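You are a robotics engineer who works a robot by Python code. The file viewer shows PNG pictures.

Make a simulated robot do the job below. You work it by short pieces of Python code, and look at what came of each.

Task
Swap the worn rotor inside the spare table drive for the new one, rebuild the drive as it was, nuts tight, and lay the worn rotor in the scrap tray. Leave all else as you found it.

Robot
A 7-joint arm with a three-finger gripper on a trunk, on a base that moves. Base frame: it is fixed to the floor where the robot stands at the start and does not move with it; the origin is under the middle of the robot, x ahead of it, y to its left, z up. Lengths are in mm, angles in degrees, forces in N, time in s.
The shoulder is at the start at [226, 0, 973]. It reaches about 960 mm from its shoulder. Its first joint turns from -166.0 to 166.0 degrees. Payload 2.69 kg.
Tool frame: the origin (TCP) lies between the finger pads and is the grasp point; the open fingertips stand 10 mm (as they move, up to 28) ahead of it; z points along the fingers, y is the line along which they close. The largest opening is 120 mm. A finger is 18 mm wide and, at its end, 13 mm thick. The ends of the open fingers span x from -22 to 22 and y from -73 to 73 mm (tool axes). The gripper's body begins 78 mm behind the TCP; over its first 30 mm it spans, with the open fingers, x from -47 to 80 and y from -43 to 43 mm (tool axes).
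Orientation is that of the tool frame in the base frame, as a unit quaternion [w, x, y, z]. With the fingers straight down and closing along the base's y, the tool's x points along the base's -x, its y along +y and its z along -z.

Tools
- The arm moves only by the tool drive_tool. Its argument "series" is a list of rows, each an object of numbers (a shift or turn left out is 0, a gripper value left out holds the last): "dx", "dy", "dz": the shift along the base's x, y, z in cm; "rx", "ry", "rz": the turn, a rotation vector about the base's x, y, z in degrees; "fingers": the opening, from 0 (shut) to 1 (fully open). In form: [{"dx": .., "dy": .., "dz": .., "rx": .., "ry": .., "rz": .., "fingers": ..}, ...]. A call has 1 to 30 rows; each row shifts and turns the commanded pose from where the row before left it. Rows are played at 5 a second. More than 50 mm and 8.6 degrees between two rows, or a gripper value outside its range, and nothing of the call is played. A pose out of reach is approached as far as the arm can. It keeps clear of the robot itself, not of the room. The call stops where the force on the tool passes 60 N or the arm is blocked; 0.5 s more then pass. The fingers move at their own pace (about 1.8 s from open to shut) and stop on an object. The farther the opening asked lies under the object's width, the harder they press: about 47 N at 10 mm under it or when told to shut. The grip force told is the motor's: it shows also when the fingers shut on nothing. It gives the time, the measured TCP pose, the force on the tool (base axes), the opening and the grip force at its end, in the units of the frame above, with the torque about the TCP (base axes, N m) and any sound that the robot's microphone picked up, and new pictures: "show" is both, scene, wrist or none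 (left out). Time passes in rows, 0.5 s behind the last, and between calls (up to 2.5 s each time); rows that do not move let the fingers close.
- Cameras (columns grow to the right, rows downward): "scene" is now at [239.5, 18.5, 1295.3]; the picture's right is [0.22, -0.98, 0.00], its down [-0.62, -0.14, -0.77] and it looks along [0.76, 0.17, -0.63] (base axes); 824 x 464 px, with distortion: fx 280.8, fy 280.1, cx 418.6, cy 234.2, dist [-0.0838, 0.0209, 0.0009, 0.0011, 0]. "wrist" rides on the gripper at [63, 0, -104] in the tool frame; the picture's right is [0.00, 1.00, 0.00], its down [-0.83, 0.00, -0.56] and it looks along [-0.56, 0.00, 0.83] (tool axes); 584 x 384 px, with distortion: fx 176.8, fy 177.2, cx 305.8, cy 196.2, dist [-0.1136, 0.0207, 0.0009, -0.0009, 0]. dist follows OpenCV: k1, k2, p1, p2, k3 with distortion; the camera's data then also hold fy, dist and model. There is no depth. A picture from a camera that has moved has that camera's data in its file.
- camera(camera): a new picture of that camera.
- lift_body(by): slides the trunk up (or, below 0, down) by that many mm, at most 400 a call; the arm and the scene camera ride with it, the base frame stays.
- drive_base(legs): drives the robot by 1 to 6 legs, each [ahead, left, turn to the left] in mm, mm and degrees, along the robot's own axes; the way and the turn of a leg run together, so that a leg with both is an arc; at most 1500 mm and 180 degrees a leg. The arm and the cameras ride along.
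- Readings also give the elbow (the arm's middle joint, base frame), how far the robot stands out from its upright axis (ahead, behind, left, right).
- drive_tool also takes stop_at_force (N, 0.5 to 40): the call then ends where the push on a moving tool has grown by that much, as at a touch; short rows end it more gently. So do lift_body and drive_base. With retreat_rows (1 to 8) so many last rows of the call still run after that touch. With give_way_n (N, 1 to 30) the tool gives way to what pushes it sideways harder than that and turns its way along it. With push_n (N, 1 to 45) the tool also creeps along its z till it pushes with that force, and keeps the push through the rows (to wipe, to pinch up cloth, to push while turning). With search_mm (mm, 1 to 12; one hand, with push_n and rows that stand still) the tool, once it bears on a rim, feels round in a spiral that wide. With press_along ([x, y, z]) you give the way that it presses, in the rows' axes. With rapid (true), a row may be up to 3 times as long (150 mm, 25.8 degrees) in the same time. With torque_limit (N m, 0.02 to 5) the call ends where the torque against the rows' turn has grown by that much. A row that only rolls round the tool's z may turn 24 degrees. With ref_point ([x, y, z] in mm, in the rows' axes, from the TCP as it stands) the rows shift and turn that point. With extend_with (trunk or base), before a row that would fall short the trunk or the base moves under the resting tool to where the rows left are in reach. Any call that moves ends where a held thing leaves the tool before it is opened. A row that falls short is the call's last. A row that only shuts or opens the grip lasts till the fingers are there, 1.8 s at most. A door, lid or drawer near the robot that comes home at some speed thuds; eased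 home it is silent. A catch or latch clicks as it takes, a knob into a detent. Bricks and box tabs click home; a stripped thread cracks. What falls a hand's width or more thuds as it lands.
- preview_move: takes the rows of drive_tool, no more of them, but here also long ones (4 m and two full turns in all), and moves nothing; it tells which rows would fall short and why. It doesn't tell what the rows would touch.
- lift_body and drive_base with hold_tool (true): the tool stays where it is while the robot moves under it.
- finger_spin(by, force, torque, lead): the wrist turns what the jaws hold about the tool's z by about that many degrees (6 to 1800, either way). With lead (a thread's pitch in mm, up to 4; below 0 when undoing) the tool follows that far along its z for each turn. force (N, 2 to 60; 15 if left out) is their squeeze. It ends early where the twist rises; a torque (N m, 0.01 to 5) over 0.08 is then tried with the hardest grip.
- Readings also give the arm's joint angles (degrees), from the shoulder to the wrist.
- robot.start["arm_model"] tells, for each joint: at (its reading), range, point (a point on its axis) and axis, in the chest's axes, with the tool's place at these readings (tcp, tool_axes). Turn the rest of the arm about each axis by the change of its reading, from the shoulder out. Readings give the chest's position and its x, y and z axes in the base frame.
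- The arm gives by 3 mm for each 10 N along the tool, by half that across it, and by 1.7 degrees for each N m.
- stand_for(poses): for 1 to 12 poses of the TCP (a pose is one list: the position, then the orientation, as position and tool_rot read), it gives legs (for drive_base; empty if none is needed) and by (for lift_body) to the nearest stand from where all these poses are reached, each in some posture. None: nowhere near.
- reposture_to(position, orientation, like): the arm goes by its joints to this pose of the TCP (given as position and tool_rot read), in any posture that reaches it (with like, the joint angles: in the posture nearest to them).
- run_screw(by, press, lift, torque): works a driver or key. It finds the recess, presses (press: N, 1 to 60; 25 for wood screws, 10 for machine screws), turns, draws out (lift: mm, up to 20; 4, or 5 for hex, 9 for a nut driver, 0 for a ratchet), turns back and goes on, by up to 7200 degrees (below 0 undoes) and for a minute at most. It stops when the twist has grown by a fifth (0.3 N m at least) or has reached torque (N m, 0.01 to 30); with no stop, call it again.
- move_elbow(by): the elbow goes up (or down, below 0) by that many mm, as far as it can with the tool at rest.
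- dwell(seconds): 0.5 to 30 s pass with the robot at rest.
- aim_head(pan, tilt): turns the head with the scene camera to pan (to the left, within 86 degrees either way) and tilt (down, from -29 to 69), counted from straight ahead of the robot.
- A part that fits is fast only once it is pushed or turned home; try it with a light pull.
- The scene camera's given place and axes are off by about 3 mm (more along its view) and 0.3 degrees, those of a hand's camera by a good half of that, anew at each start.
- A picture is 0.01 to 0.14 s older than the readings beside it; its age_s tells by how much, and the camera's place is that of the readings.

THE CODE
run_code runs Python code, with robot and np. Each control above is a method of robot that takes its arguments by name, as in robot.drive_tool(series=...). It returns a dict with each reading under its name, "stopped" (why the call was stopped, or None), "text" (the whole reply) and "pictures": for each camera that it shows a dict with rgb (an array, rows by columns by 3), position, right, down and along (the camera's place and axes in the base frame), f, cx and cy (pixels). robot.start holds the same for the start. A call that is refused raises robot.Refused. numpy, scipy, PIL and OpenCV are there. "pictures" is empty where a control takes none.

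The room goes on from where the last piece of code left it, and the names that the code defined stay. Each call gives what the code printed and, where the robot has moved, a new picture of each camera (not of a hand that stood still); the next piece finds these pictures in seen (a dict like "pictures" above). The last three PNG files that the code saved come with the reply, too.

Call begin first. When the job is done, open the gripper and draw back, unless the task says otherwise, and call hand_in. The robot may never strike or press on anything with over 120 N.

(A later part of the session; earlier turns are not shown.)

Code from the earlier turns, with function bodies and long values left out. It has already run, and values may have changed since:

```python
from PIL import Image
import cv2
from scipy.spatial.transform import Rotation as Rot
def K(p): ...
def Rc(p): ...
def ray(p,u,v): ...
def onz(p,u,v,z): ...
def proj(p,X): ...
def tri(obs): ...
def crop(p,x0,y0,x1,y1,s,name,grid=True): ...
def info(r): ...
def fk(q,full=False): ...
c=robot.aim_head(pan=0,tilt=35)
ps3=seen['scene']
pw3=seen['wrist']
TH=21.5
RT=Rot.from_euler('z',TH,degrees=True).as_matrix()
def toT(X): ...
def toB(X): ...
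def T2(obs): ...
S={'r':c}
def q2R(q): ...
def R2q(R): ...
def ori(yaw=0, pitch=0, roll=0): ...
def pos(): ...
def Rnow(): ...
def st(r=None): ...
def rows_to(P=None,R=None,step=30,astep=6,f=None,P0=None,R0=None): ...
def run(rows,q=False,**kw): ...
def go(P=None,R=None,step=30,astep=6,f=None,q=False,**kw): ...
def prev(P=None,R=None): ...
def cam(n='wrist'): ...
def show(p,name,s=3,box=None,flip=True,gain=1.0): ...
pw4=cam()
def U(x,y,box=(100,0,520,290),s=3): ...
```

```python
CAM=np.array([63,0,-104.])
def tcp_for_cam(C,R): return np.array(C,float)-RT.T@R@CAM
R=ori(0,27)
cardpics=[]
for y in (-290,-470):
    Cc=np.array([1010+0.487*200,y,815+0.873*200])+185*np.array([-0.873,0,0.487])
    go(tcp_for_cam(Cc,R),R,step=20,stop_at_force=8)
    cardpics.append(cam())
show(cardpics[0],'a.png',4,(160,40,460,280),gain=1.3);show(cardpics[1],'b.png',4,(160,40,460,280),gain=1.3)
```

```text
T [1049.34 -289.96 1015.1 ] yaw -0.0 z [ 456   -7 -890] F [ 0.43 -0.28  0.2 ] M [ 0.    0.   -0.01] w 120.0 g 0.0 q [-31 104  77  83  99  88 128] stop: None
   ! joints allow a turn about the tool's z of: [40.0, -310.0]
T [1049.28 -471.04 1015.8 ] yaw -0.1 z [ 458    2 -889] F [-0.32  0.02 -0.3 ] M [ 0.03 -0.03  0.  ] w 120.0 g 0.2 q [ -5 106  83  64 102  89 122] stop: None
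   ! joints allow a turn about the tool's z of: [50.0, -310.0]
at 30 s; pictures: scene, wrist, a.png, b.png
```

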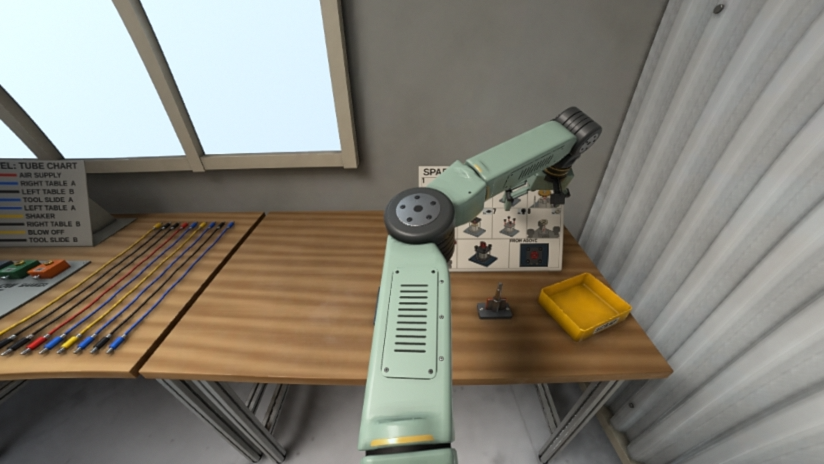

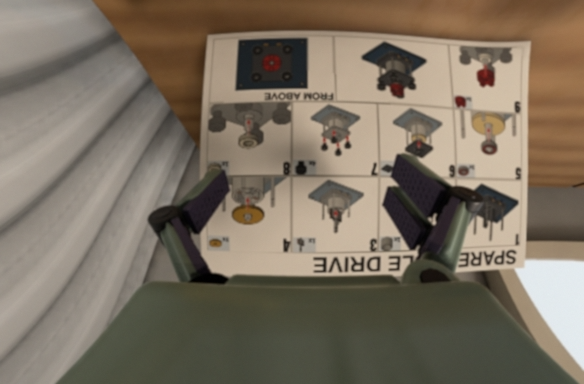

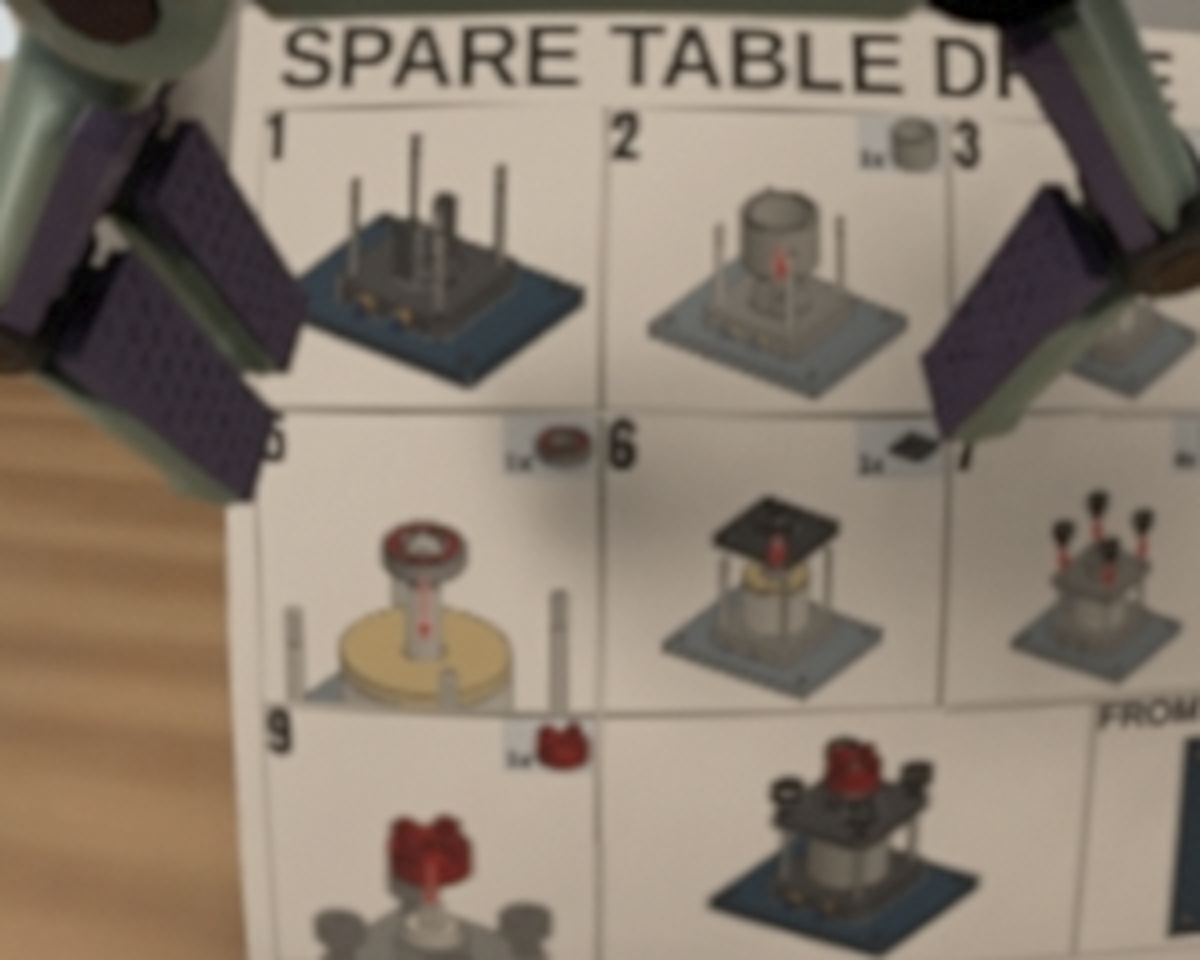

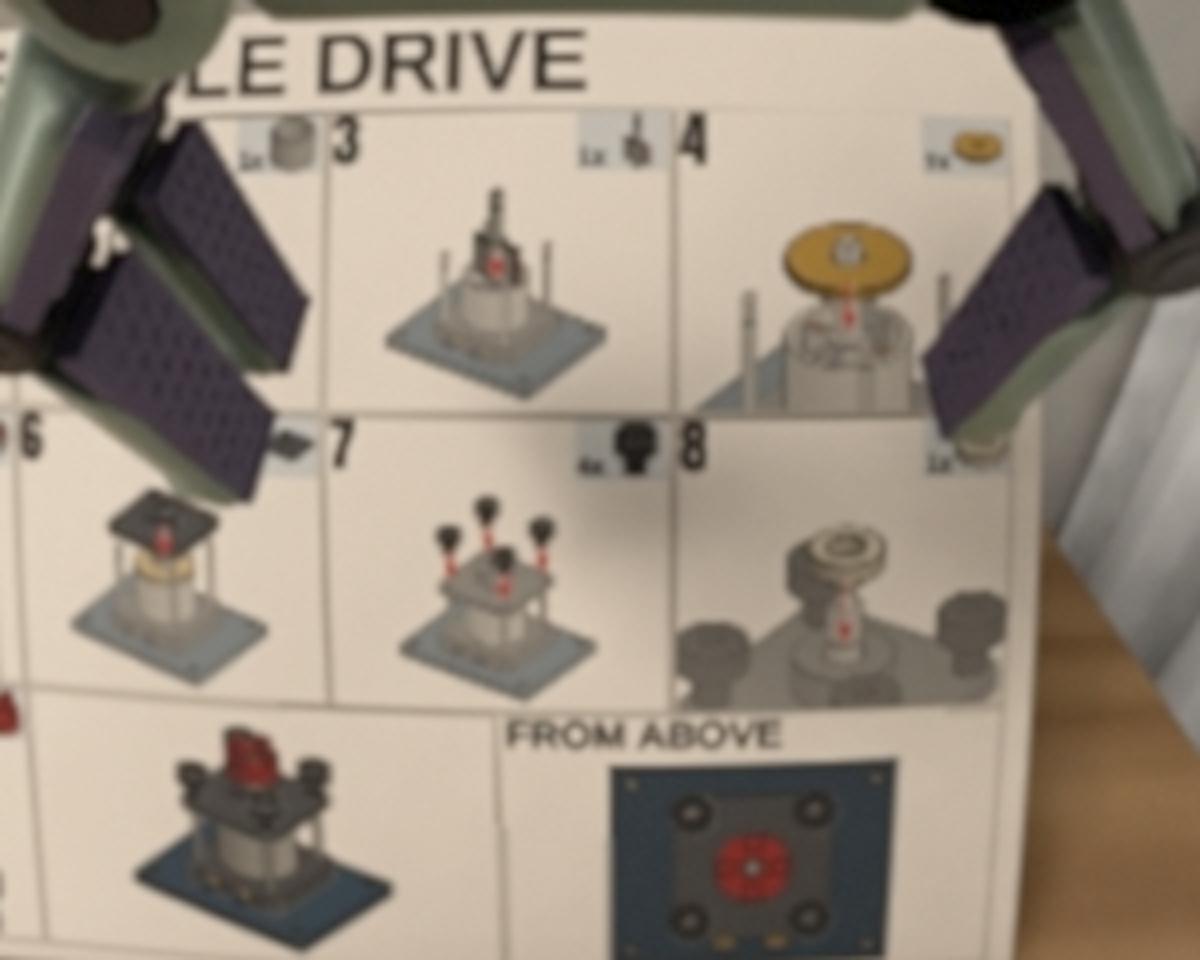

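```python
go([950,-400,1060],ori(0,15))
go([885,-160,1020],ori(0,0))
V=[cam()]
show(V[-1],'a.png',5,(190,60,430,280),gain=1.5)
```

```text
T [ 949.43 -400.64 1059.3 ] yaw 0.0 z [ 260    1 -965] F [ 0.58  0.1  -0.5 ] M [ 0.    0.03 -0.02] w 120.0 g 0.1 q [-18 109  72  80  88 103 117] stop: None
   ! joints allow a turn about the tool's z of: [50.0, -290.0]
T [ 883.42 -158.93 1021.1 ] yaw 0.1 z [   -2     0 -1000] F [-0.04 -0.09  0.  ] M [ 0.01 -0.    0.  ] w 120.0 g 0.0 q [-53 108  73  95  70 105 133] stop: None
   ! joints allow a turn about the tool's z of: [40.0, -310.0]
at 35 s; pictures: scene, wrist, a.png
```

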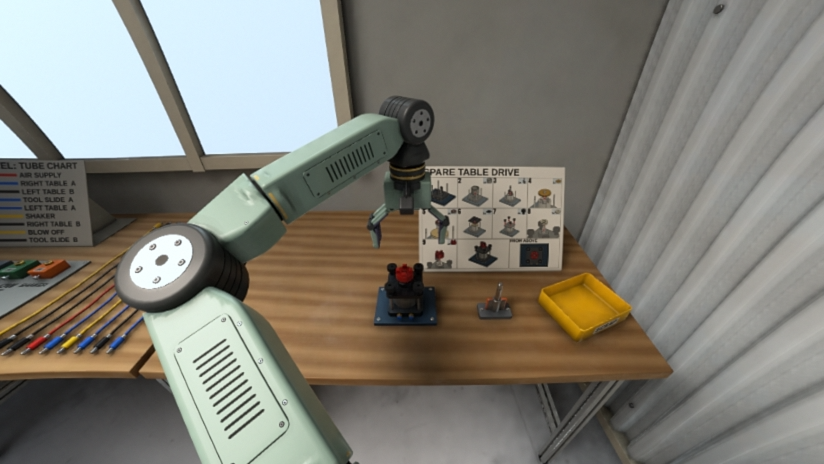

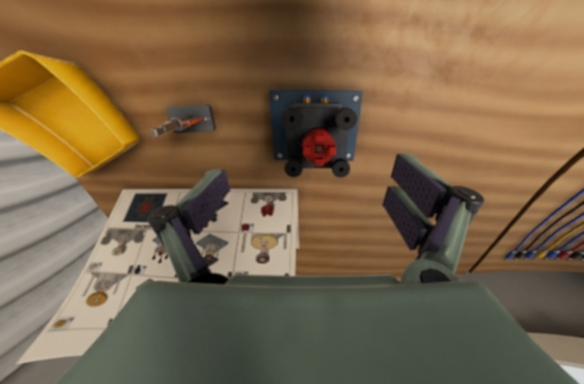

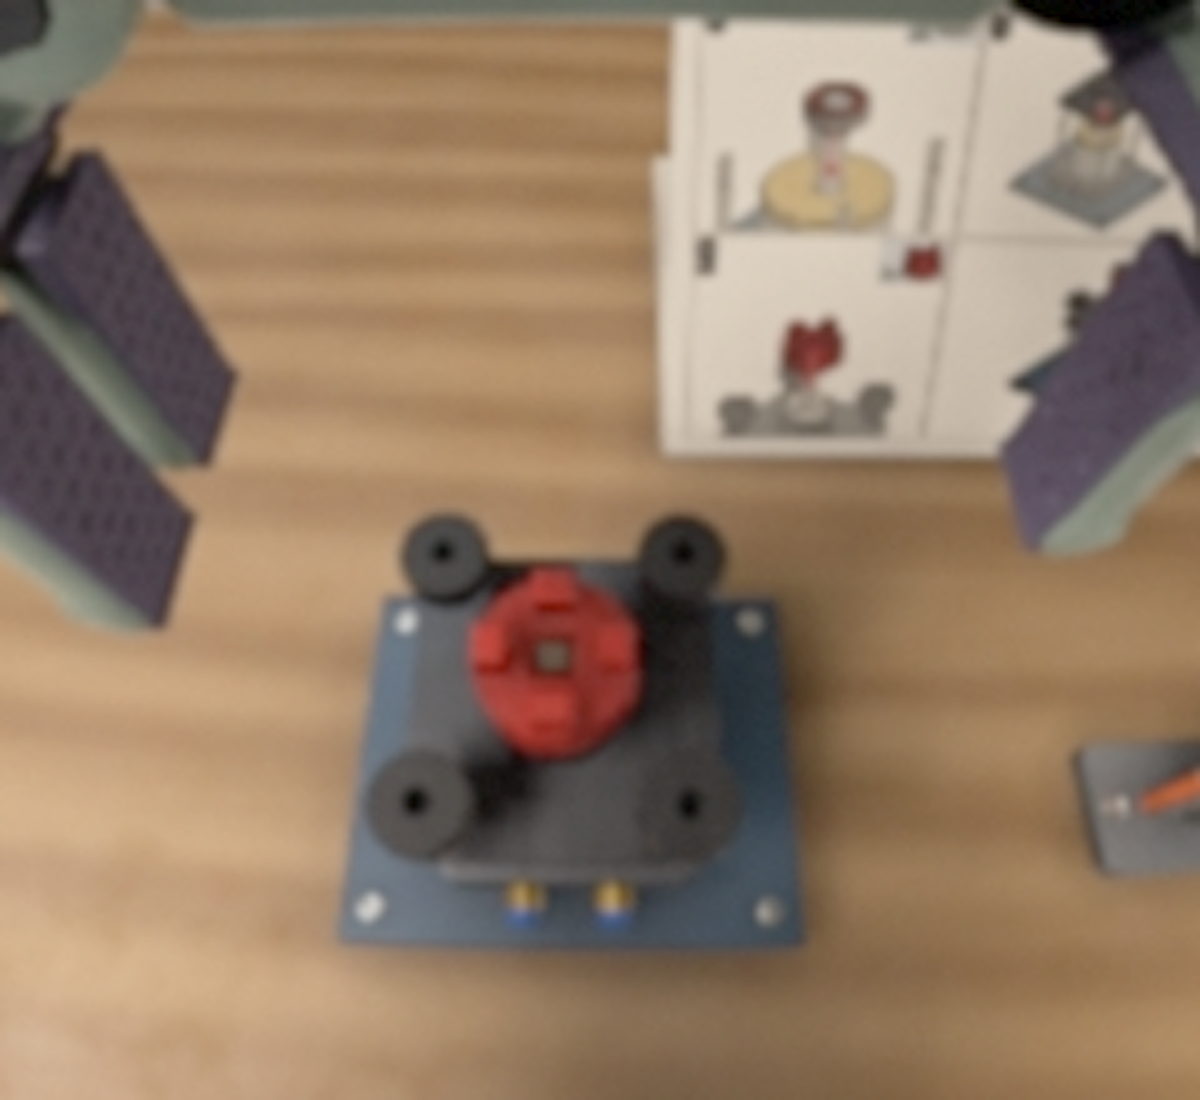

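```python
def snap():
    r=robot.camera(camera='wrist'); p=r['pictures']['wrist']
    p['tcp']=np.array(r.get('position',S['r']['position'])); p['R']=q2R(r.get('tool_rot',S['r']['tool_rot'])); p['w']=S['r']['grip_width']
    return p
print(robot.camera(camera='wrist')['text'])
V=[]
for yaw in (0,90,180,270):
    go([885,-150,985],ori(yaw,0),astep=8)
    V.append(snap())
def mosaic(ps,name,s=3,box=(190,60,430,280),gain=1.5,cols=2):
    ims=[]
    for p in ps:
        x0,y0,x1,y1=box
        im=cv2.resize(p['rgb'][y0:y1,x0:x1],None,fx=s,fy=s,interpolation=cv2.INTER_CUBIC)
        im=(255*(im/255.)**(1/gain)).astype(np.uint8)[::-1,::-1]; ims.append(im)
    while len(ims)%cols: ims.append(ims[0]*0)
    Image.fromarray(np.vstack([np.hstack(ims[i:i+cols]) for i in range(0,len(ims),cols)])).save(name)
mosaic(V,'a.png')
```

```text
taken
T [ 886.44 -149.91  984.4 ] yaw -0.1 z [   -2     0 -1000] F [-0.37  0.15 -0.1 ] M [ 0.01 -0.01 -0.02] w 120.0 g 0.0 q [-55 105  75  98  72 102 133] stop: None
   ! joints allow a turn about the tool's z of: [40.0, -310.0]
T [ 884.64 -150.92  984.9 ] yaw 90.1 z [    5     3 -1000] F [-0.11 -0.28 -0.2 ] M [-0.01  0.01 -0.03] w 120.0 g 0.0 q [-56 113  81  98  66  95  45] stop: None
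   ! joints allow a turn about the tool's z of: [130.0, -220.0]
T [ 884.66 -150.61  985.  ] yaw -179.9 z [    2     0 -1000] F [ 1.09  0.32 -0.5 ] M [ 0.02  0.01 -0.01] w 120.0 g 0.1 q [-57 114  82  98  65  94 -44] stop: None
   ! joints allow a turn about the tool's z of: [220.0, -130.0]
T [ 885.34 -149.69  985.1 ] yaw -89.9 z [    6    -1 -1000] F [-0.28  0.11  0.  ] M [-0.    0.02  0.  ] w 120.0 g 0.1 q [ -56  112   80   98   67   96 -135] stop: None
   ! joints allow a turn about the tool's z of: [310.0, -40.0]
at 44 s; pictures: scene, wrist, a.png
```

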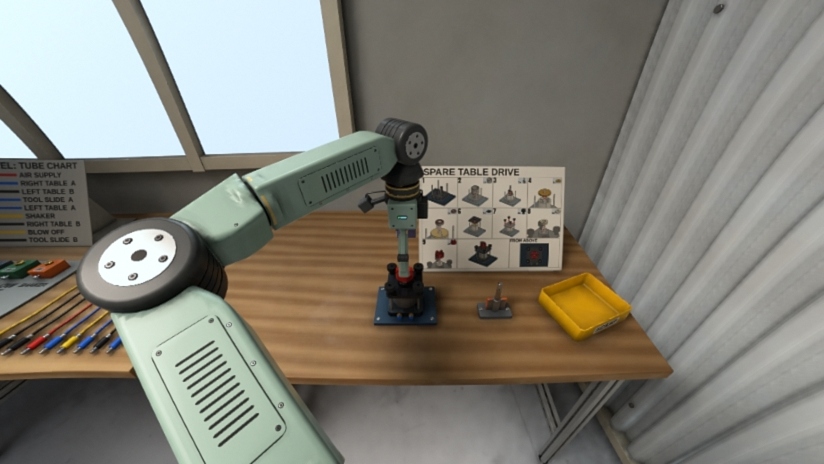

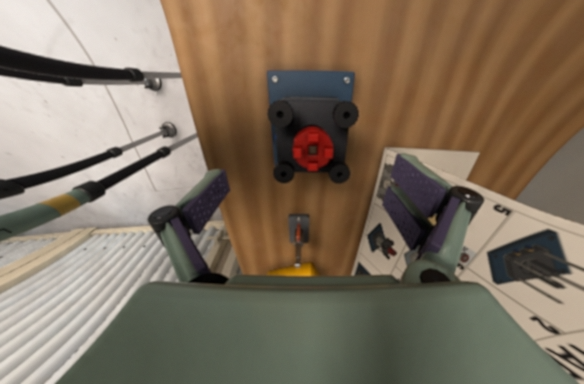

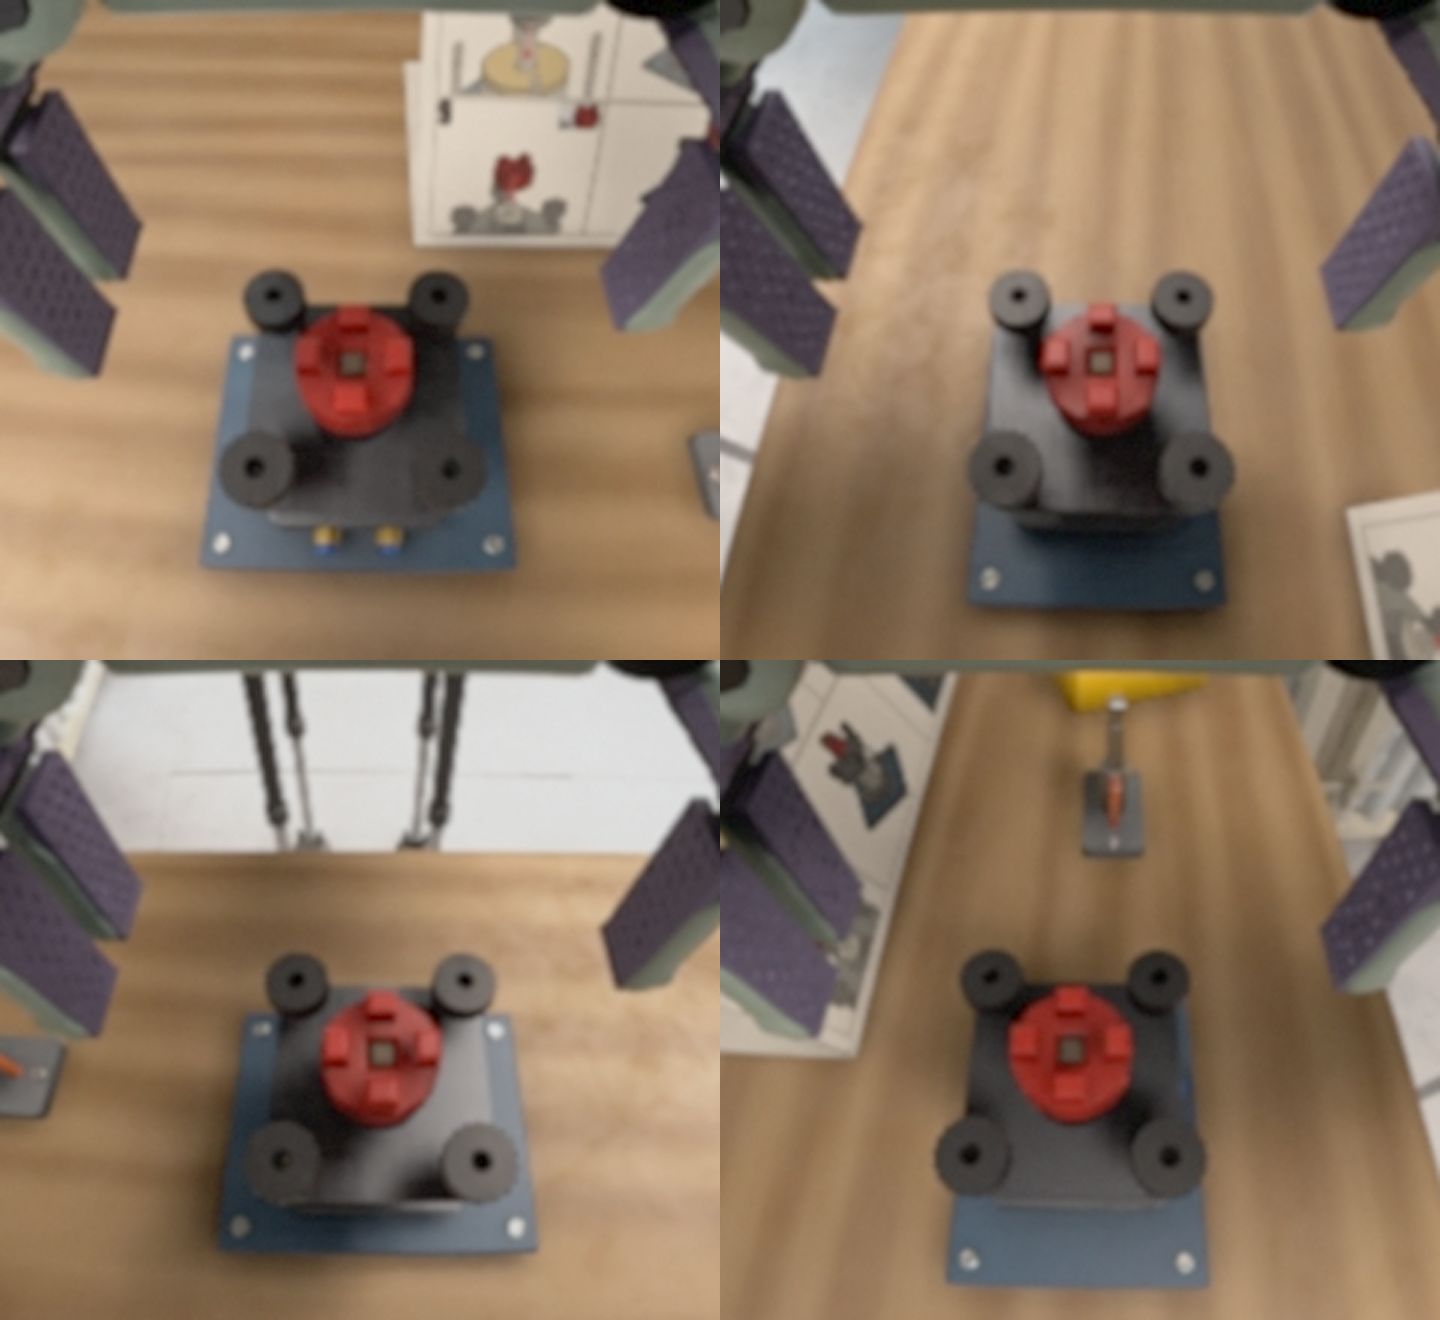

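```python
go([885,-90,1000],ori(270,0)); V.append(snap())
go([940,-150,1000],ori(180,0),astep=8); V.append(snap())
go([885,-210,1000],ori(90,0),astep=8); V.append(snap())
go([830,-150,1000],ori(0,0),astep=8); V.append(snap())
go([810,-150,950],ori(0,30),step=20); V.append(snap())
go([790,-150,915],ori(0,48),step=15,astep=4,stop_at_force=10); V.append(snap())
mosaic(V[4:8],'a.png')
mosaic(V[8:10],'b.png',s=4,box=(210,70,400,280))
```

```text
T [886.5  -88.35 999.9 ] yaw -90.0 z [   -2    -1 -1000] F [-0.1   1.11 -1.2 ] M [ 0.01 -0.   -0.01] w 120.0 g 0.2 q [ -62  112   79   95   67   98 -127] stop: None
   ! joints allow a turn about the tool's z of: [300.0, -50.0]
T [ 938.34 -149.94  999.3 ] yaw 179.7 z [   -4     1 -1000] F [0.24 0.87 0.  ] M [ 0.01  0.04 -0.02] w 120.0 g 0.1 q [-48 107  78  84  73 103 -40] stop: None
   ! joints allow a turn about the tool's z of: [210.0, -130.0]
T [ 885.66 -210.01 1001.  ] yaw 89.9 z [    5    -4 -1000] F [-0.48 -0.13 -0.3 ] M [-0.    0.02  0.03] w 120.0 g 0.1 q [-48 106  74  97  71 103  36] stop: None
   ! joints allow a turn about the tool's z of: [140.0, -210.0]
T [ 831.72 -151.57  999.7 ] yaw 0.3 z [    0     2 -1000] F [-0.26  0.43  0.9 ] M [0.01 0.02 0.02] w 120.0 g 0.1 q [-61 107  71 108  68 102 128] stop: None
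   ! joints allow a turn about the tool's z of: [40.0, -300.0]
T [ 809.6  -150.17  949.7 ] yaw -0.2 z [ 500    0 -866] F [ 0.2   0.24 -1.2 ] M [0.03 0.02 0.  ] w 120.0 g 0.1 q [-77 100  70 139  96  83 115] stop: None
   ! joints allow a turn about the tool's z of: [50.0, -290.0]
T [ 800.12 -148.04  934.3 ] yaw -0.3 z [ 618   -1 -786] F [ 0.41  0.48 -0.1 ] M [ 0.    0.01 -0.03] w 120.0 g 0.0 q [-81  97  73 147 108  79 111] stop: None
   ! out of reach, approached as far as the arm can: row 3 (row 3: joint 4 at its end (1 is at the shoulder); short by 6.0 mm and 2.0 degrees)
   ! joints allow a turn about the tool's z of: [60.0, -300.0]
at 57 s; pictures: scene, wrist, a.png, b.png
```

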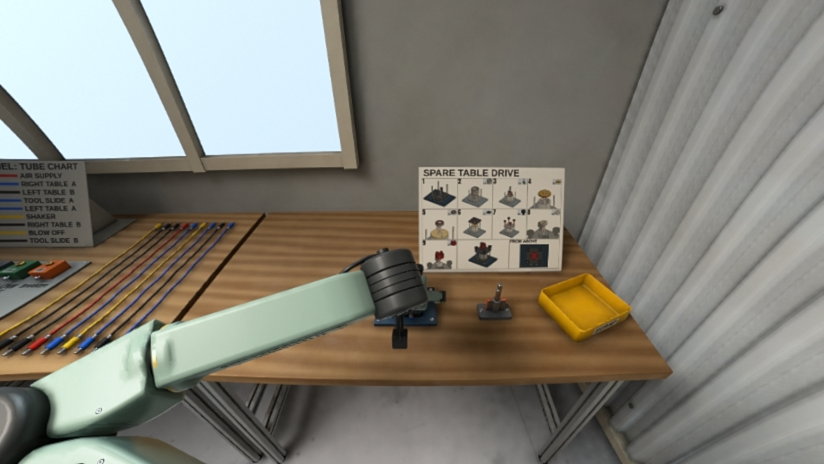

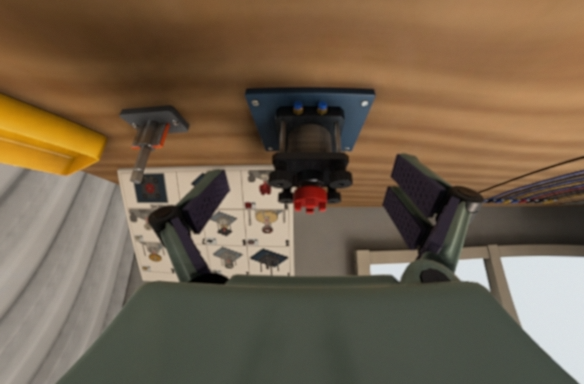

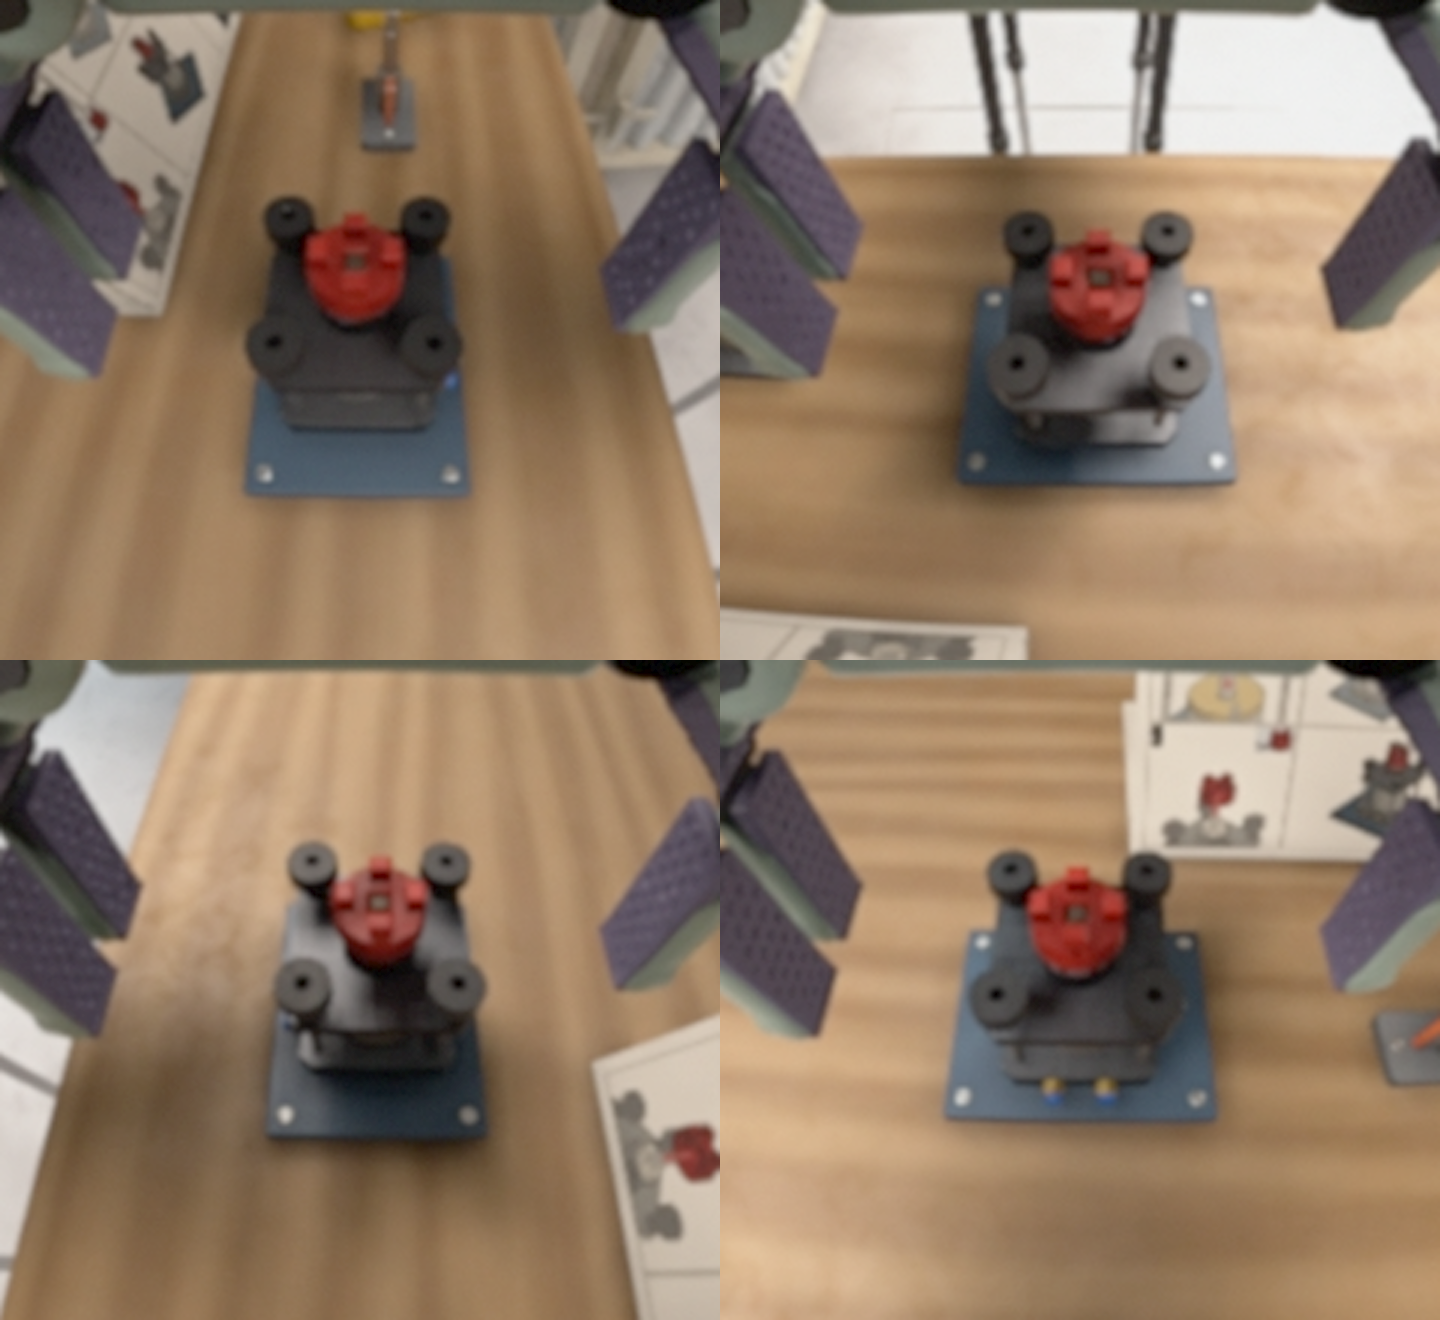

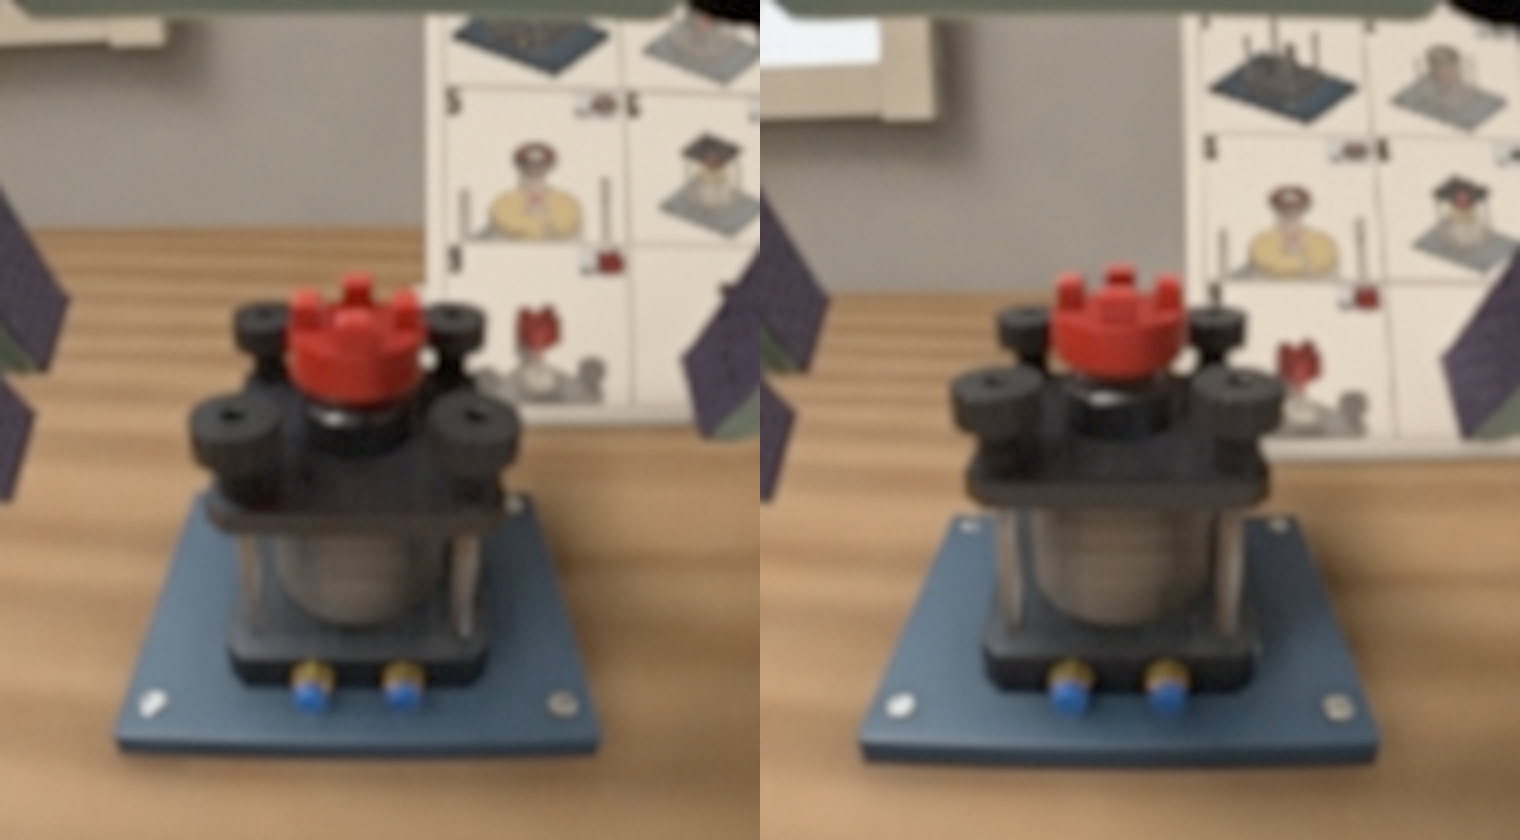

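```python
from scipy.optimize import least_squares
from scipy import ndimage as ndi
def M(x,y): return (429.5-(x%720)/3,279.5-(y%660)/3)
def M4(x,y): return (399.5-(x%760)/4,279.5-y/4)
man={0:dict(nBL=(273,295),nBR=(439,295),nFL=(254,467),nFR=(451,469),sBL=(246,351),sBR=(476,351),sFL=(221,543),sFR=(494,545),sh=(352,363)),
1:dict(nFL=(1019,295),nBL=(1183,296),nFR=(1003,466),nBR=(1199,467),sFR=(990,578),sBR=(1205,580),sh=(1100,362)),
2:dict(nFR=(296,980),nFL=(465,980),nBR=(283,1159),nBL=(482,1161),sFR=(262,1028),sFL=(496,1029),sBR=(240,1226),sBL=(517,1227),sh=(382,1053)),
3:dict(nBR=(990,977),nFR=(1159,977),nBL=(969,1155),nFL=(1169,1157),sBL=(969,1260),sFL=(1186,1262),sh=(1071,1050)),
4:dict(nBR=(288,214),nFR=(426,215),nBL=(273,342),nFL=(435,343),sBL=(264,473),sFL=(451,474),sh=(356,261)),
5:dict(nFR=(1028,231),nFL=(1167,230),nBR=(1017,363),nBL=(1180,362),sFR=(993,299),sFL=(1199,298),sBR=(976,461),sBL=(1218,461),sh=(1099,278)),
6:dict(nFL=(312,860),nBL=(446,861),nFR=(302,983),nBR=(459,984),sFR=(285,1113),sBR=(469,1114),sh=(379,903)),
7:dict(nBL=(1012,869),nBR=(1147,870),nFL=(996,994),nFR=(1155,995),sBL=(982,942),sBR=(1184,942),sFL=(962,1097),sFR=(1197,1099),sh=(1077,913))}
obs=[(i,n,*M(*xy)) for i in man for n,xy in man[i].items()]
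man4={8:dict(nFL=(232,416),nFR=(478,417),nBL=(264,314),nBR=(455,315),sFL=(152,703),sFR=(564,704)),9:dict(nFL=(995,382),nFR=(1240,383),sFL=(901,706),sFR=(1338,707),sBL=(968,526),sBR=(1279,525))}
obs+=[(i,n,*M4(*xy)) for i in man4 for n,xy in man4[i].items()]
def refine(p,u,v,sign,rad=2.5):
    g=p['rgb'].astype(float).mean(2)*sign
    for _ in range(4):
        yy,xx=np.mgrid[int(v)-5:int(v)+7,int(u)-5:int(u)+7]
        d=np.hypot(xx-u,yy-v); w=g[yy,xx]; bg=np.median(w[(d>rad+.5)&(d<rad+2)])
        w=np.clip(w-bg,0,None)*np.clip(rad+1-d,0,1)
        if w.sum()==0: break
        u,v=(w*xx).sum()/w.sum(),(w*yy).sum()/w.sum()
    return u,v
obs2=[]
for i,n,u,v in obs:
    if n[0]=='n' and i<8:
        a,b_=refine(V[i],u,v,-1)
        if np.hypot(a-u,b_-v)<0.7: u,v=a,b_
    obs2.append((i,n,u,v))
names=sorted({o[1] for o in obs})
X0={n:tri([(V[i],u,v) for i,m,u,v in obs2 if m==n])[0] for n in names}
def corr(p,c):
    R=Rc(p); q=dict(p); R2=R@Rot.from_rotvec(c[:3],degrees=True).as_matrix()
    q['position']=np.array(p['position'])+R@c[3:6]; q['right'],q['down'],q['along']=R2.T; return q
def res(x,pv=True):
    c=x[:6]; X=x[6:6+3*len(names)].reshape(-1,3); e=x[6+3*len(names):].reshape(-1,6)
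    P=[corr(V[i],c+e[i]) for i in range(len(V))]
    out=[(proj(P[i],X[names.index(n)])[0]-[u,v])/0.3 for i,n,u,v in obs2]
    return np.concatenate(out+[c[:3]/0.3,c[3:]/2,(e[:,:3]/0.1).ravel(),(e[:,3:]/0.3).ravel()])
x0=np.concatenate([np.zeros(6)]+[X0[n] for n in names]+[np.zeros(6*len(V))])
print('rms0',np.sqrt(np.mean(res(x0)[:2*len(obs2)]**2))*.3)
s=least_squares(res,x0); print('rms',np.sqrt(np.mean(s.fun[:2*len(obs2)]**2))*.3)
CC=s.x[:6]; print(CC)
PT={n:toT(X) for n,X in zip(names,s.x[6:6+3*len(names)].reshape(-1,3))}
for n in PT: print(n,PT[n])
print(s.x[6+3*len(names):].reshape(-1,6))
```

```text
rms0 1.1921947001826763
rms 0.18882573999882032
[ 0.09  0.2  -0.28 -2.32  1.57  0.56]
nBL [ 922.44 -112.57  909.24]
nBR [ 922.67 -176.39  909.28]
nFL [ 858.67 -112.93  909.45]
nFR [ 858.93 -176.75  909.41]
sBL [939.31 -79.79 811.96]
sBR [ 940.21 -208.63  813.21]
sFL [841.07 -80.8  813.79]
sFR [ 841.94 -208.75  814.21]
sh [ 890.53 -144.49  920.68]
[[ 0.04  0.01 -0.06 -0.04 -0.08 -0.19]
 [ 0.01 -0.03 -0.01 -0.11  0.03  0.06]
 [-0.05 -0.01  0.06 -0.01  0.24 -0.26]
 [-0.03 -0.17 -0.06 -0.45  0.27  0.05]
 [ 0.05  0.1  -0.04  0.29 -0.08  0.02]
 [ 0.16 -0.03  0.02 -0.11 -0.48  0.05]
 [-0.04  0.19  0.03  0.43  0.19 -0.09]
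 [-0.17 -0.04 -0.05 -0.16  0.21  0.19]
 [ 0.12  0.04  0.03  0.12 -0.31  0.06]
 [-0.07 -0.02  0.04 -0.01  0.06  0.11]]
at 57 s; pictures: none, as the robot has not moved
```

```python
PB={n:toB(PT[n]) for n in PT}
TH=21.77; RT=Rot.from_euler('z',TH,degrees=True).as_matrix()
PT={n:toT(PB[n]) for n in PB}
for n in PT: print(n,PT[n])
DC=np.mean([PT[n] for n in ['nBL','nBR','nFL','nFR']],0)[:2]; print(DC)
E=s.x[6+3*len(names):].reshape(-1,6)
VC=[corr(V[i],CC+E[i]) for i in range(len(V))]
_snap=snap
def snap(): return corr(_snap(),CC)
def pT(p,X): return proj(p,np.atleast_2d(X)@RT.T)
def rect(p,O,a,b,ra,rb,s=8,gain=1.5,tick=10):
    # plane through O; picture right = a, picture up = b
    O=np.array(O,float);a=np.array(a,float);b=np.array(b,float)
    A=np.arange(ra[0],ra[1],1/s)+.5/s;B=np.arange(rb[1],rb[0],-1/s)-.5/s
    AA,BB=np.meshgrid(A,B); X=O+AA[...,None]*a+BB[...,None]*b
    c=(X.reshape(-1,3)@RT.T-np.array(p['position']))@Rc(p)
    x=c[:,0]/c[:,2];y=c[:,1]/c[:,2];r2=x*x+y*y;k1,k2,p1,p2,k3=p['dist']
    f=1+k1*r2+k2*r2*r2
    u=p['f']*(x*f+2*p1*x*y+p2*(r2+2*x*x))+p['cx']; v=p['fy']*(y*f+p1*(r2+2*y*y)+2*p2*x*y)+p['cy']
    im=cv2.remap(p['rgb'],u.reshape(AA.shape).astype(np.float32),v.reshape(AA.shape).astype(np.float32),cv2.INTER_CUBIC)
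    im=(255*(im/255.)**(1/gain)).astype(np.uint8)
    if tick:
        for t in range(int(np.ceil(ra[0]/tick))*tick,int(ra[1])+1,tick):
            X_=int((t-ra[0])*s); cv2.line(im,(X_,0),(X_,8),(0,255,255),1); cv2.putText(im,str(t),(X_-8,20),0,.4,(0,255,255),1)
            for t2 in range(int(np.ceil(rb[0]/tick))*tick,int(rb[1])+1,tick):
                cv2.circle(im,(X_,int((rb[1]-t2)*s)),1,(0,255,255),-1)
        for t in range(int(np.ceil(rb[0]/tick))*tick,int(rb[1])+1,tick):
            Y=int((rb[1]-t)*s); cv2.line(im,(0,Y),(8,Y),(0,255,255),1); cv2.putText(im,str(t),(10,Y+4),0,.4,(0,255,255),1)
    return im
def top(p,c,z,h=50,s=7,**k): return rect(p,[c[0],c[1],z],[0,-1,0],[1,0,0],(-h,h),(-h,h),s,**k)
def sv(ims,name,cols=2):
    ims=list(ims)
    if len(ims)<cols: cols=len(ims)
    while len(ims)%cols: ims.append(ims[0]*0)
    Image.fromarray(np.vstack([np.hstack(ims[i:i+cols]) for i in range(0,len(ims),cols)])).save(name)
sv([rect(VC[9],[DC[0]-d,DC[1],0],[0,-1,0],[0,0,1],(-55,55),(800,945),6.5,gain=2) for d in (0,32)],'a.png')
sv([top(VC[0],DC,909.3),top(VC[2],DC,909.3),top(VC[0],DC,921),top(VC[1],DC,921)],'b.png')
```

```text
nBL [ 921.9  -116.92  909.24]
nBR [ 921.83 -180.74  909.28]
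nFL [ 858.12 -116.98  909.45]
nFR [ 858.09 -180.8   909.41]
sBL [938.93 -84.21 811.96]
sBR [ 939.22 -213.05  813.21]
sFL [840.68 -84.76 813.79]
sFR [ 840.95 -212.71  814.21]
sh [ 889.83 -148.68  920.68]
[ 889.99 -148.86]
at 57 s; pictures: a.png, b.png
```

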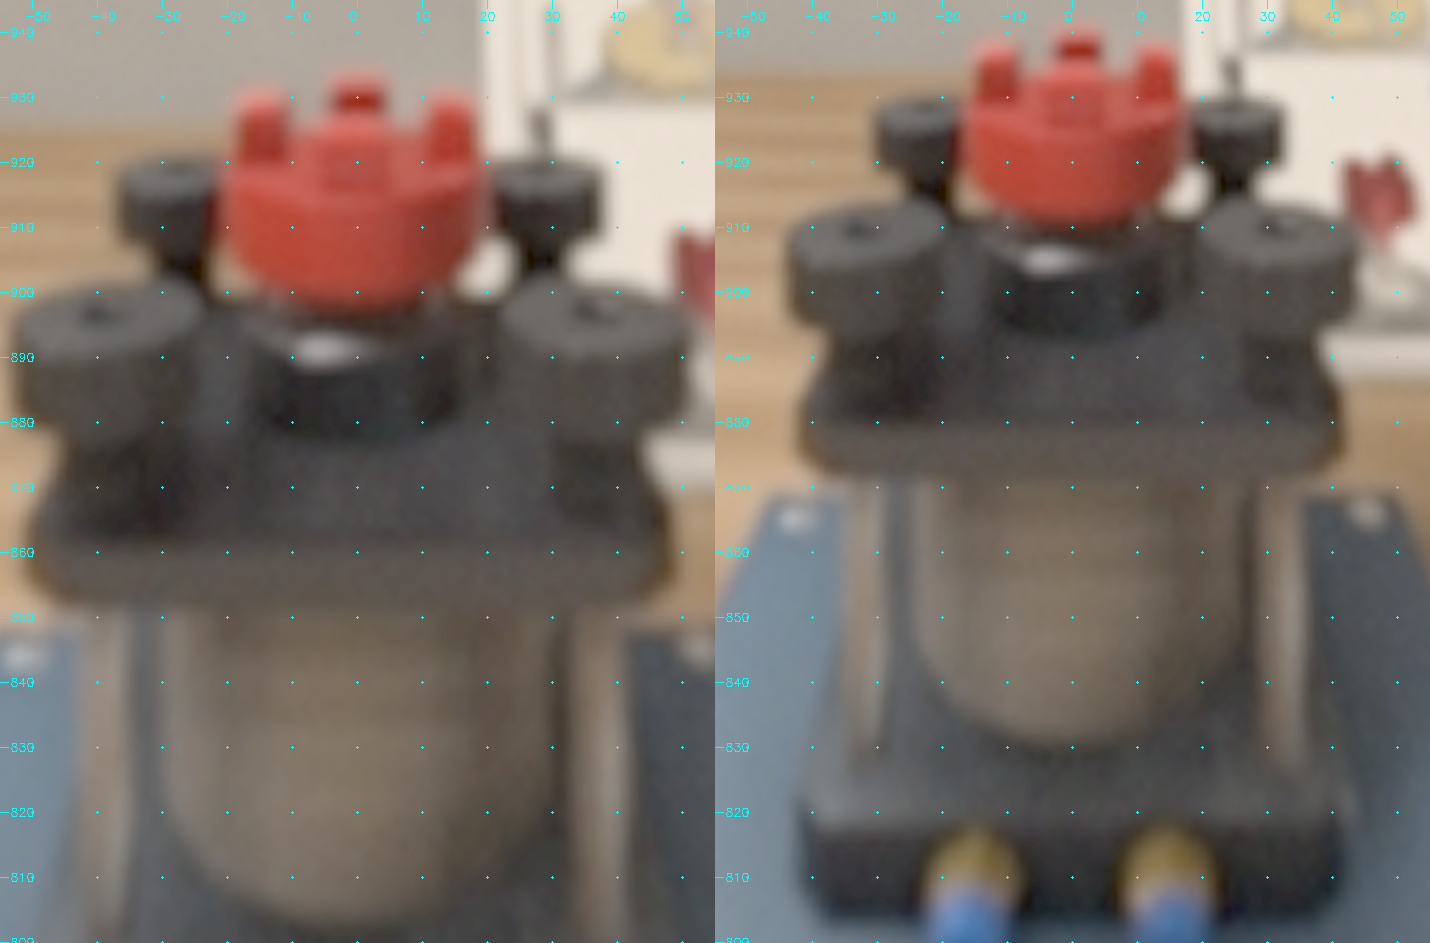

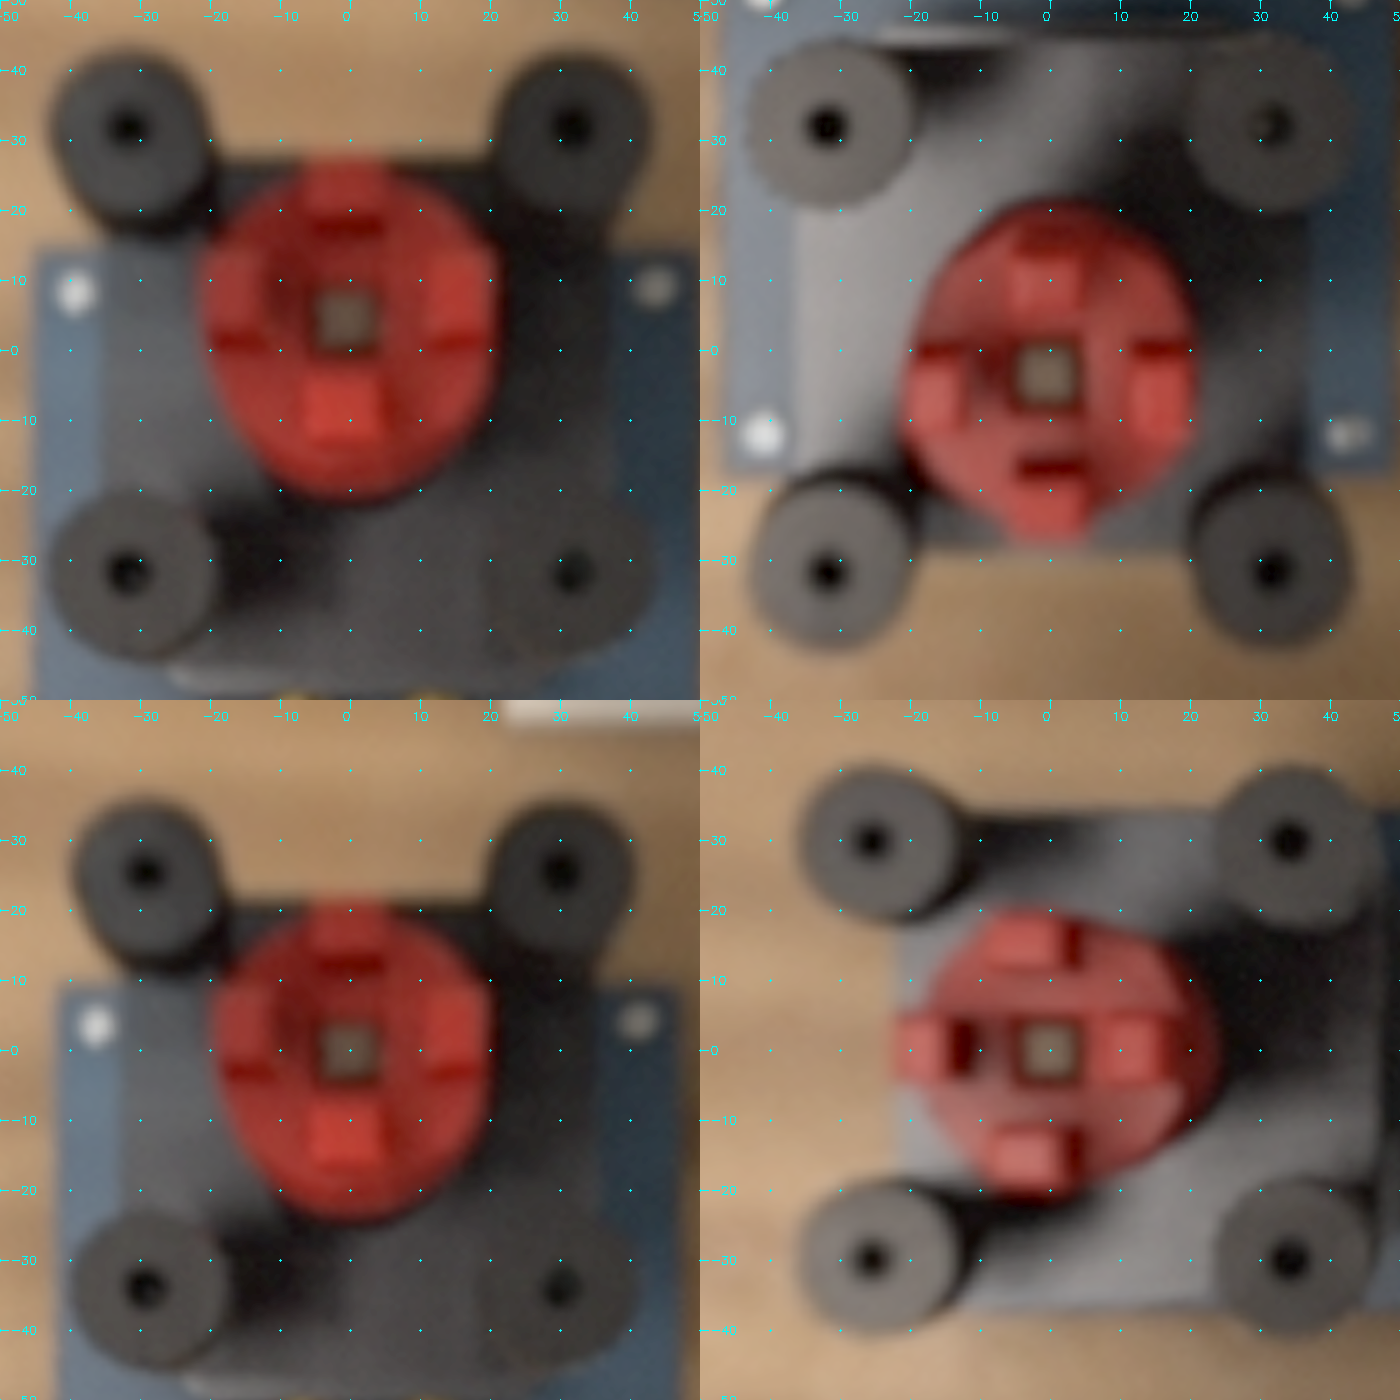

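```python
go([810,-150,980],ori(0,10))
go([850,30,960],ori(0,0))
go([850,30,850],ori(0,0))
def touch(dz,F=3,step=1.5,q=False):
    p=pos(); return go(p+[0,0,dz],None,step=step,stop_at_force=F,q=q)
touch(-45,3,2)
r=robot.dwell(seconds=1); S['r']=r; st()
```

```text
T [ 809.38 -151.92  981.4 ] yaw -0.0 z [ 174   -1 -985] F [ 0.89  0.07 -0.6 ] M [0.01 0.05 0.  ] w 120.0 g 0.1 q [-69 105  69 121  74  94 124] stop: None
   ! joints allow a turn about the tool's z of: [50.0, -100.0]
T [852.1  32.7 958.3] yaw 0.0 z [   -3     5 -1000] F [-0.3   0.33  0.6 ] M [ 0.04  0.01 -0.02] w 120.0 g 0.1 q [-75 101  76  98  77 103 154] stop: None
   ! joints allow a turn about the tool's z of: [20.0, -160.0]
T [848.06  27.97 849.8 ] yaw 0.0 z [    8    -2 -1000] F [0.3 0.2 0.7] M [ 0.02  0.02 -0.01] w 120.0 g 0.0 q [-77  93  84 104  86  94 153] stop: None
   ! joints allow a turn about the tool's z of: [20.0, -330.0]
T [849.36  27.99 810.9 ] yaw 0.0 z [    8    -2 -1000] F [ 0.43 -0.82  0.6 ] M [0.02 0.01 0.03] w 120.0 g 0.5 q [-77  90  88 104  90  91 153] stop: stopped in row 22: the force on the tool changed by as much as was asked; the commanded pose now lies on the row's line, as far along as the tool got
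   ! joints allow a turn about the tool's z of: [20.0, -320.0]
   ! stopped in row 22: the force on the tool changed by as much as was asked; the commanded pose now lies on the row's line, as far along as the tool got
T [849.36  27.99 811.  ] yaw 0.0 z [    8    -2 -1000] F [-0.35 -0.07  0.1 ] M [ 0.03 -0.    0.04] w 120.0 g 0.2 q [-77  90  88 104  90  91 153] stop: None
   ! mean force: [0.17, -0.26, 0.61]
at 67 s; pictures: scene, wrist
```

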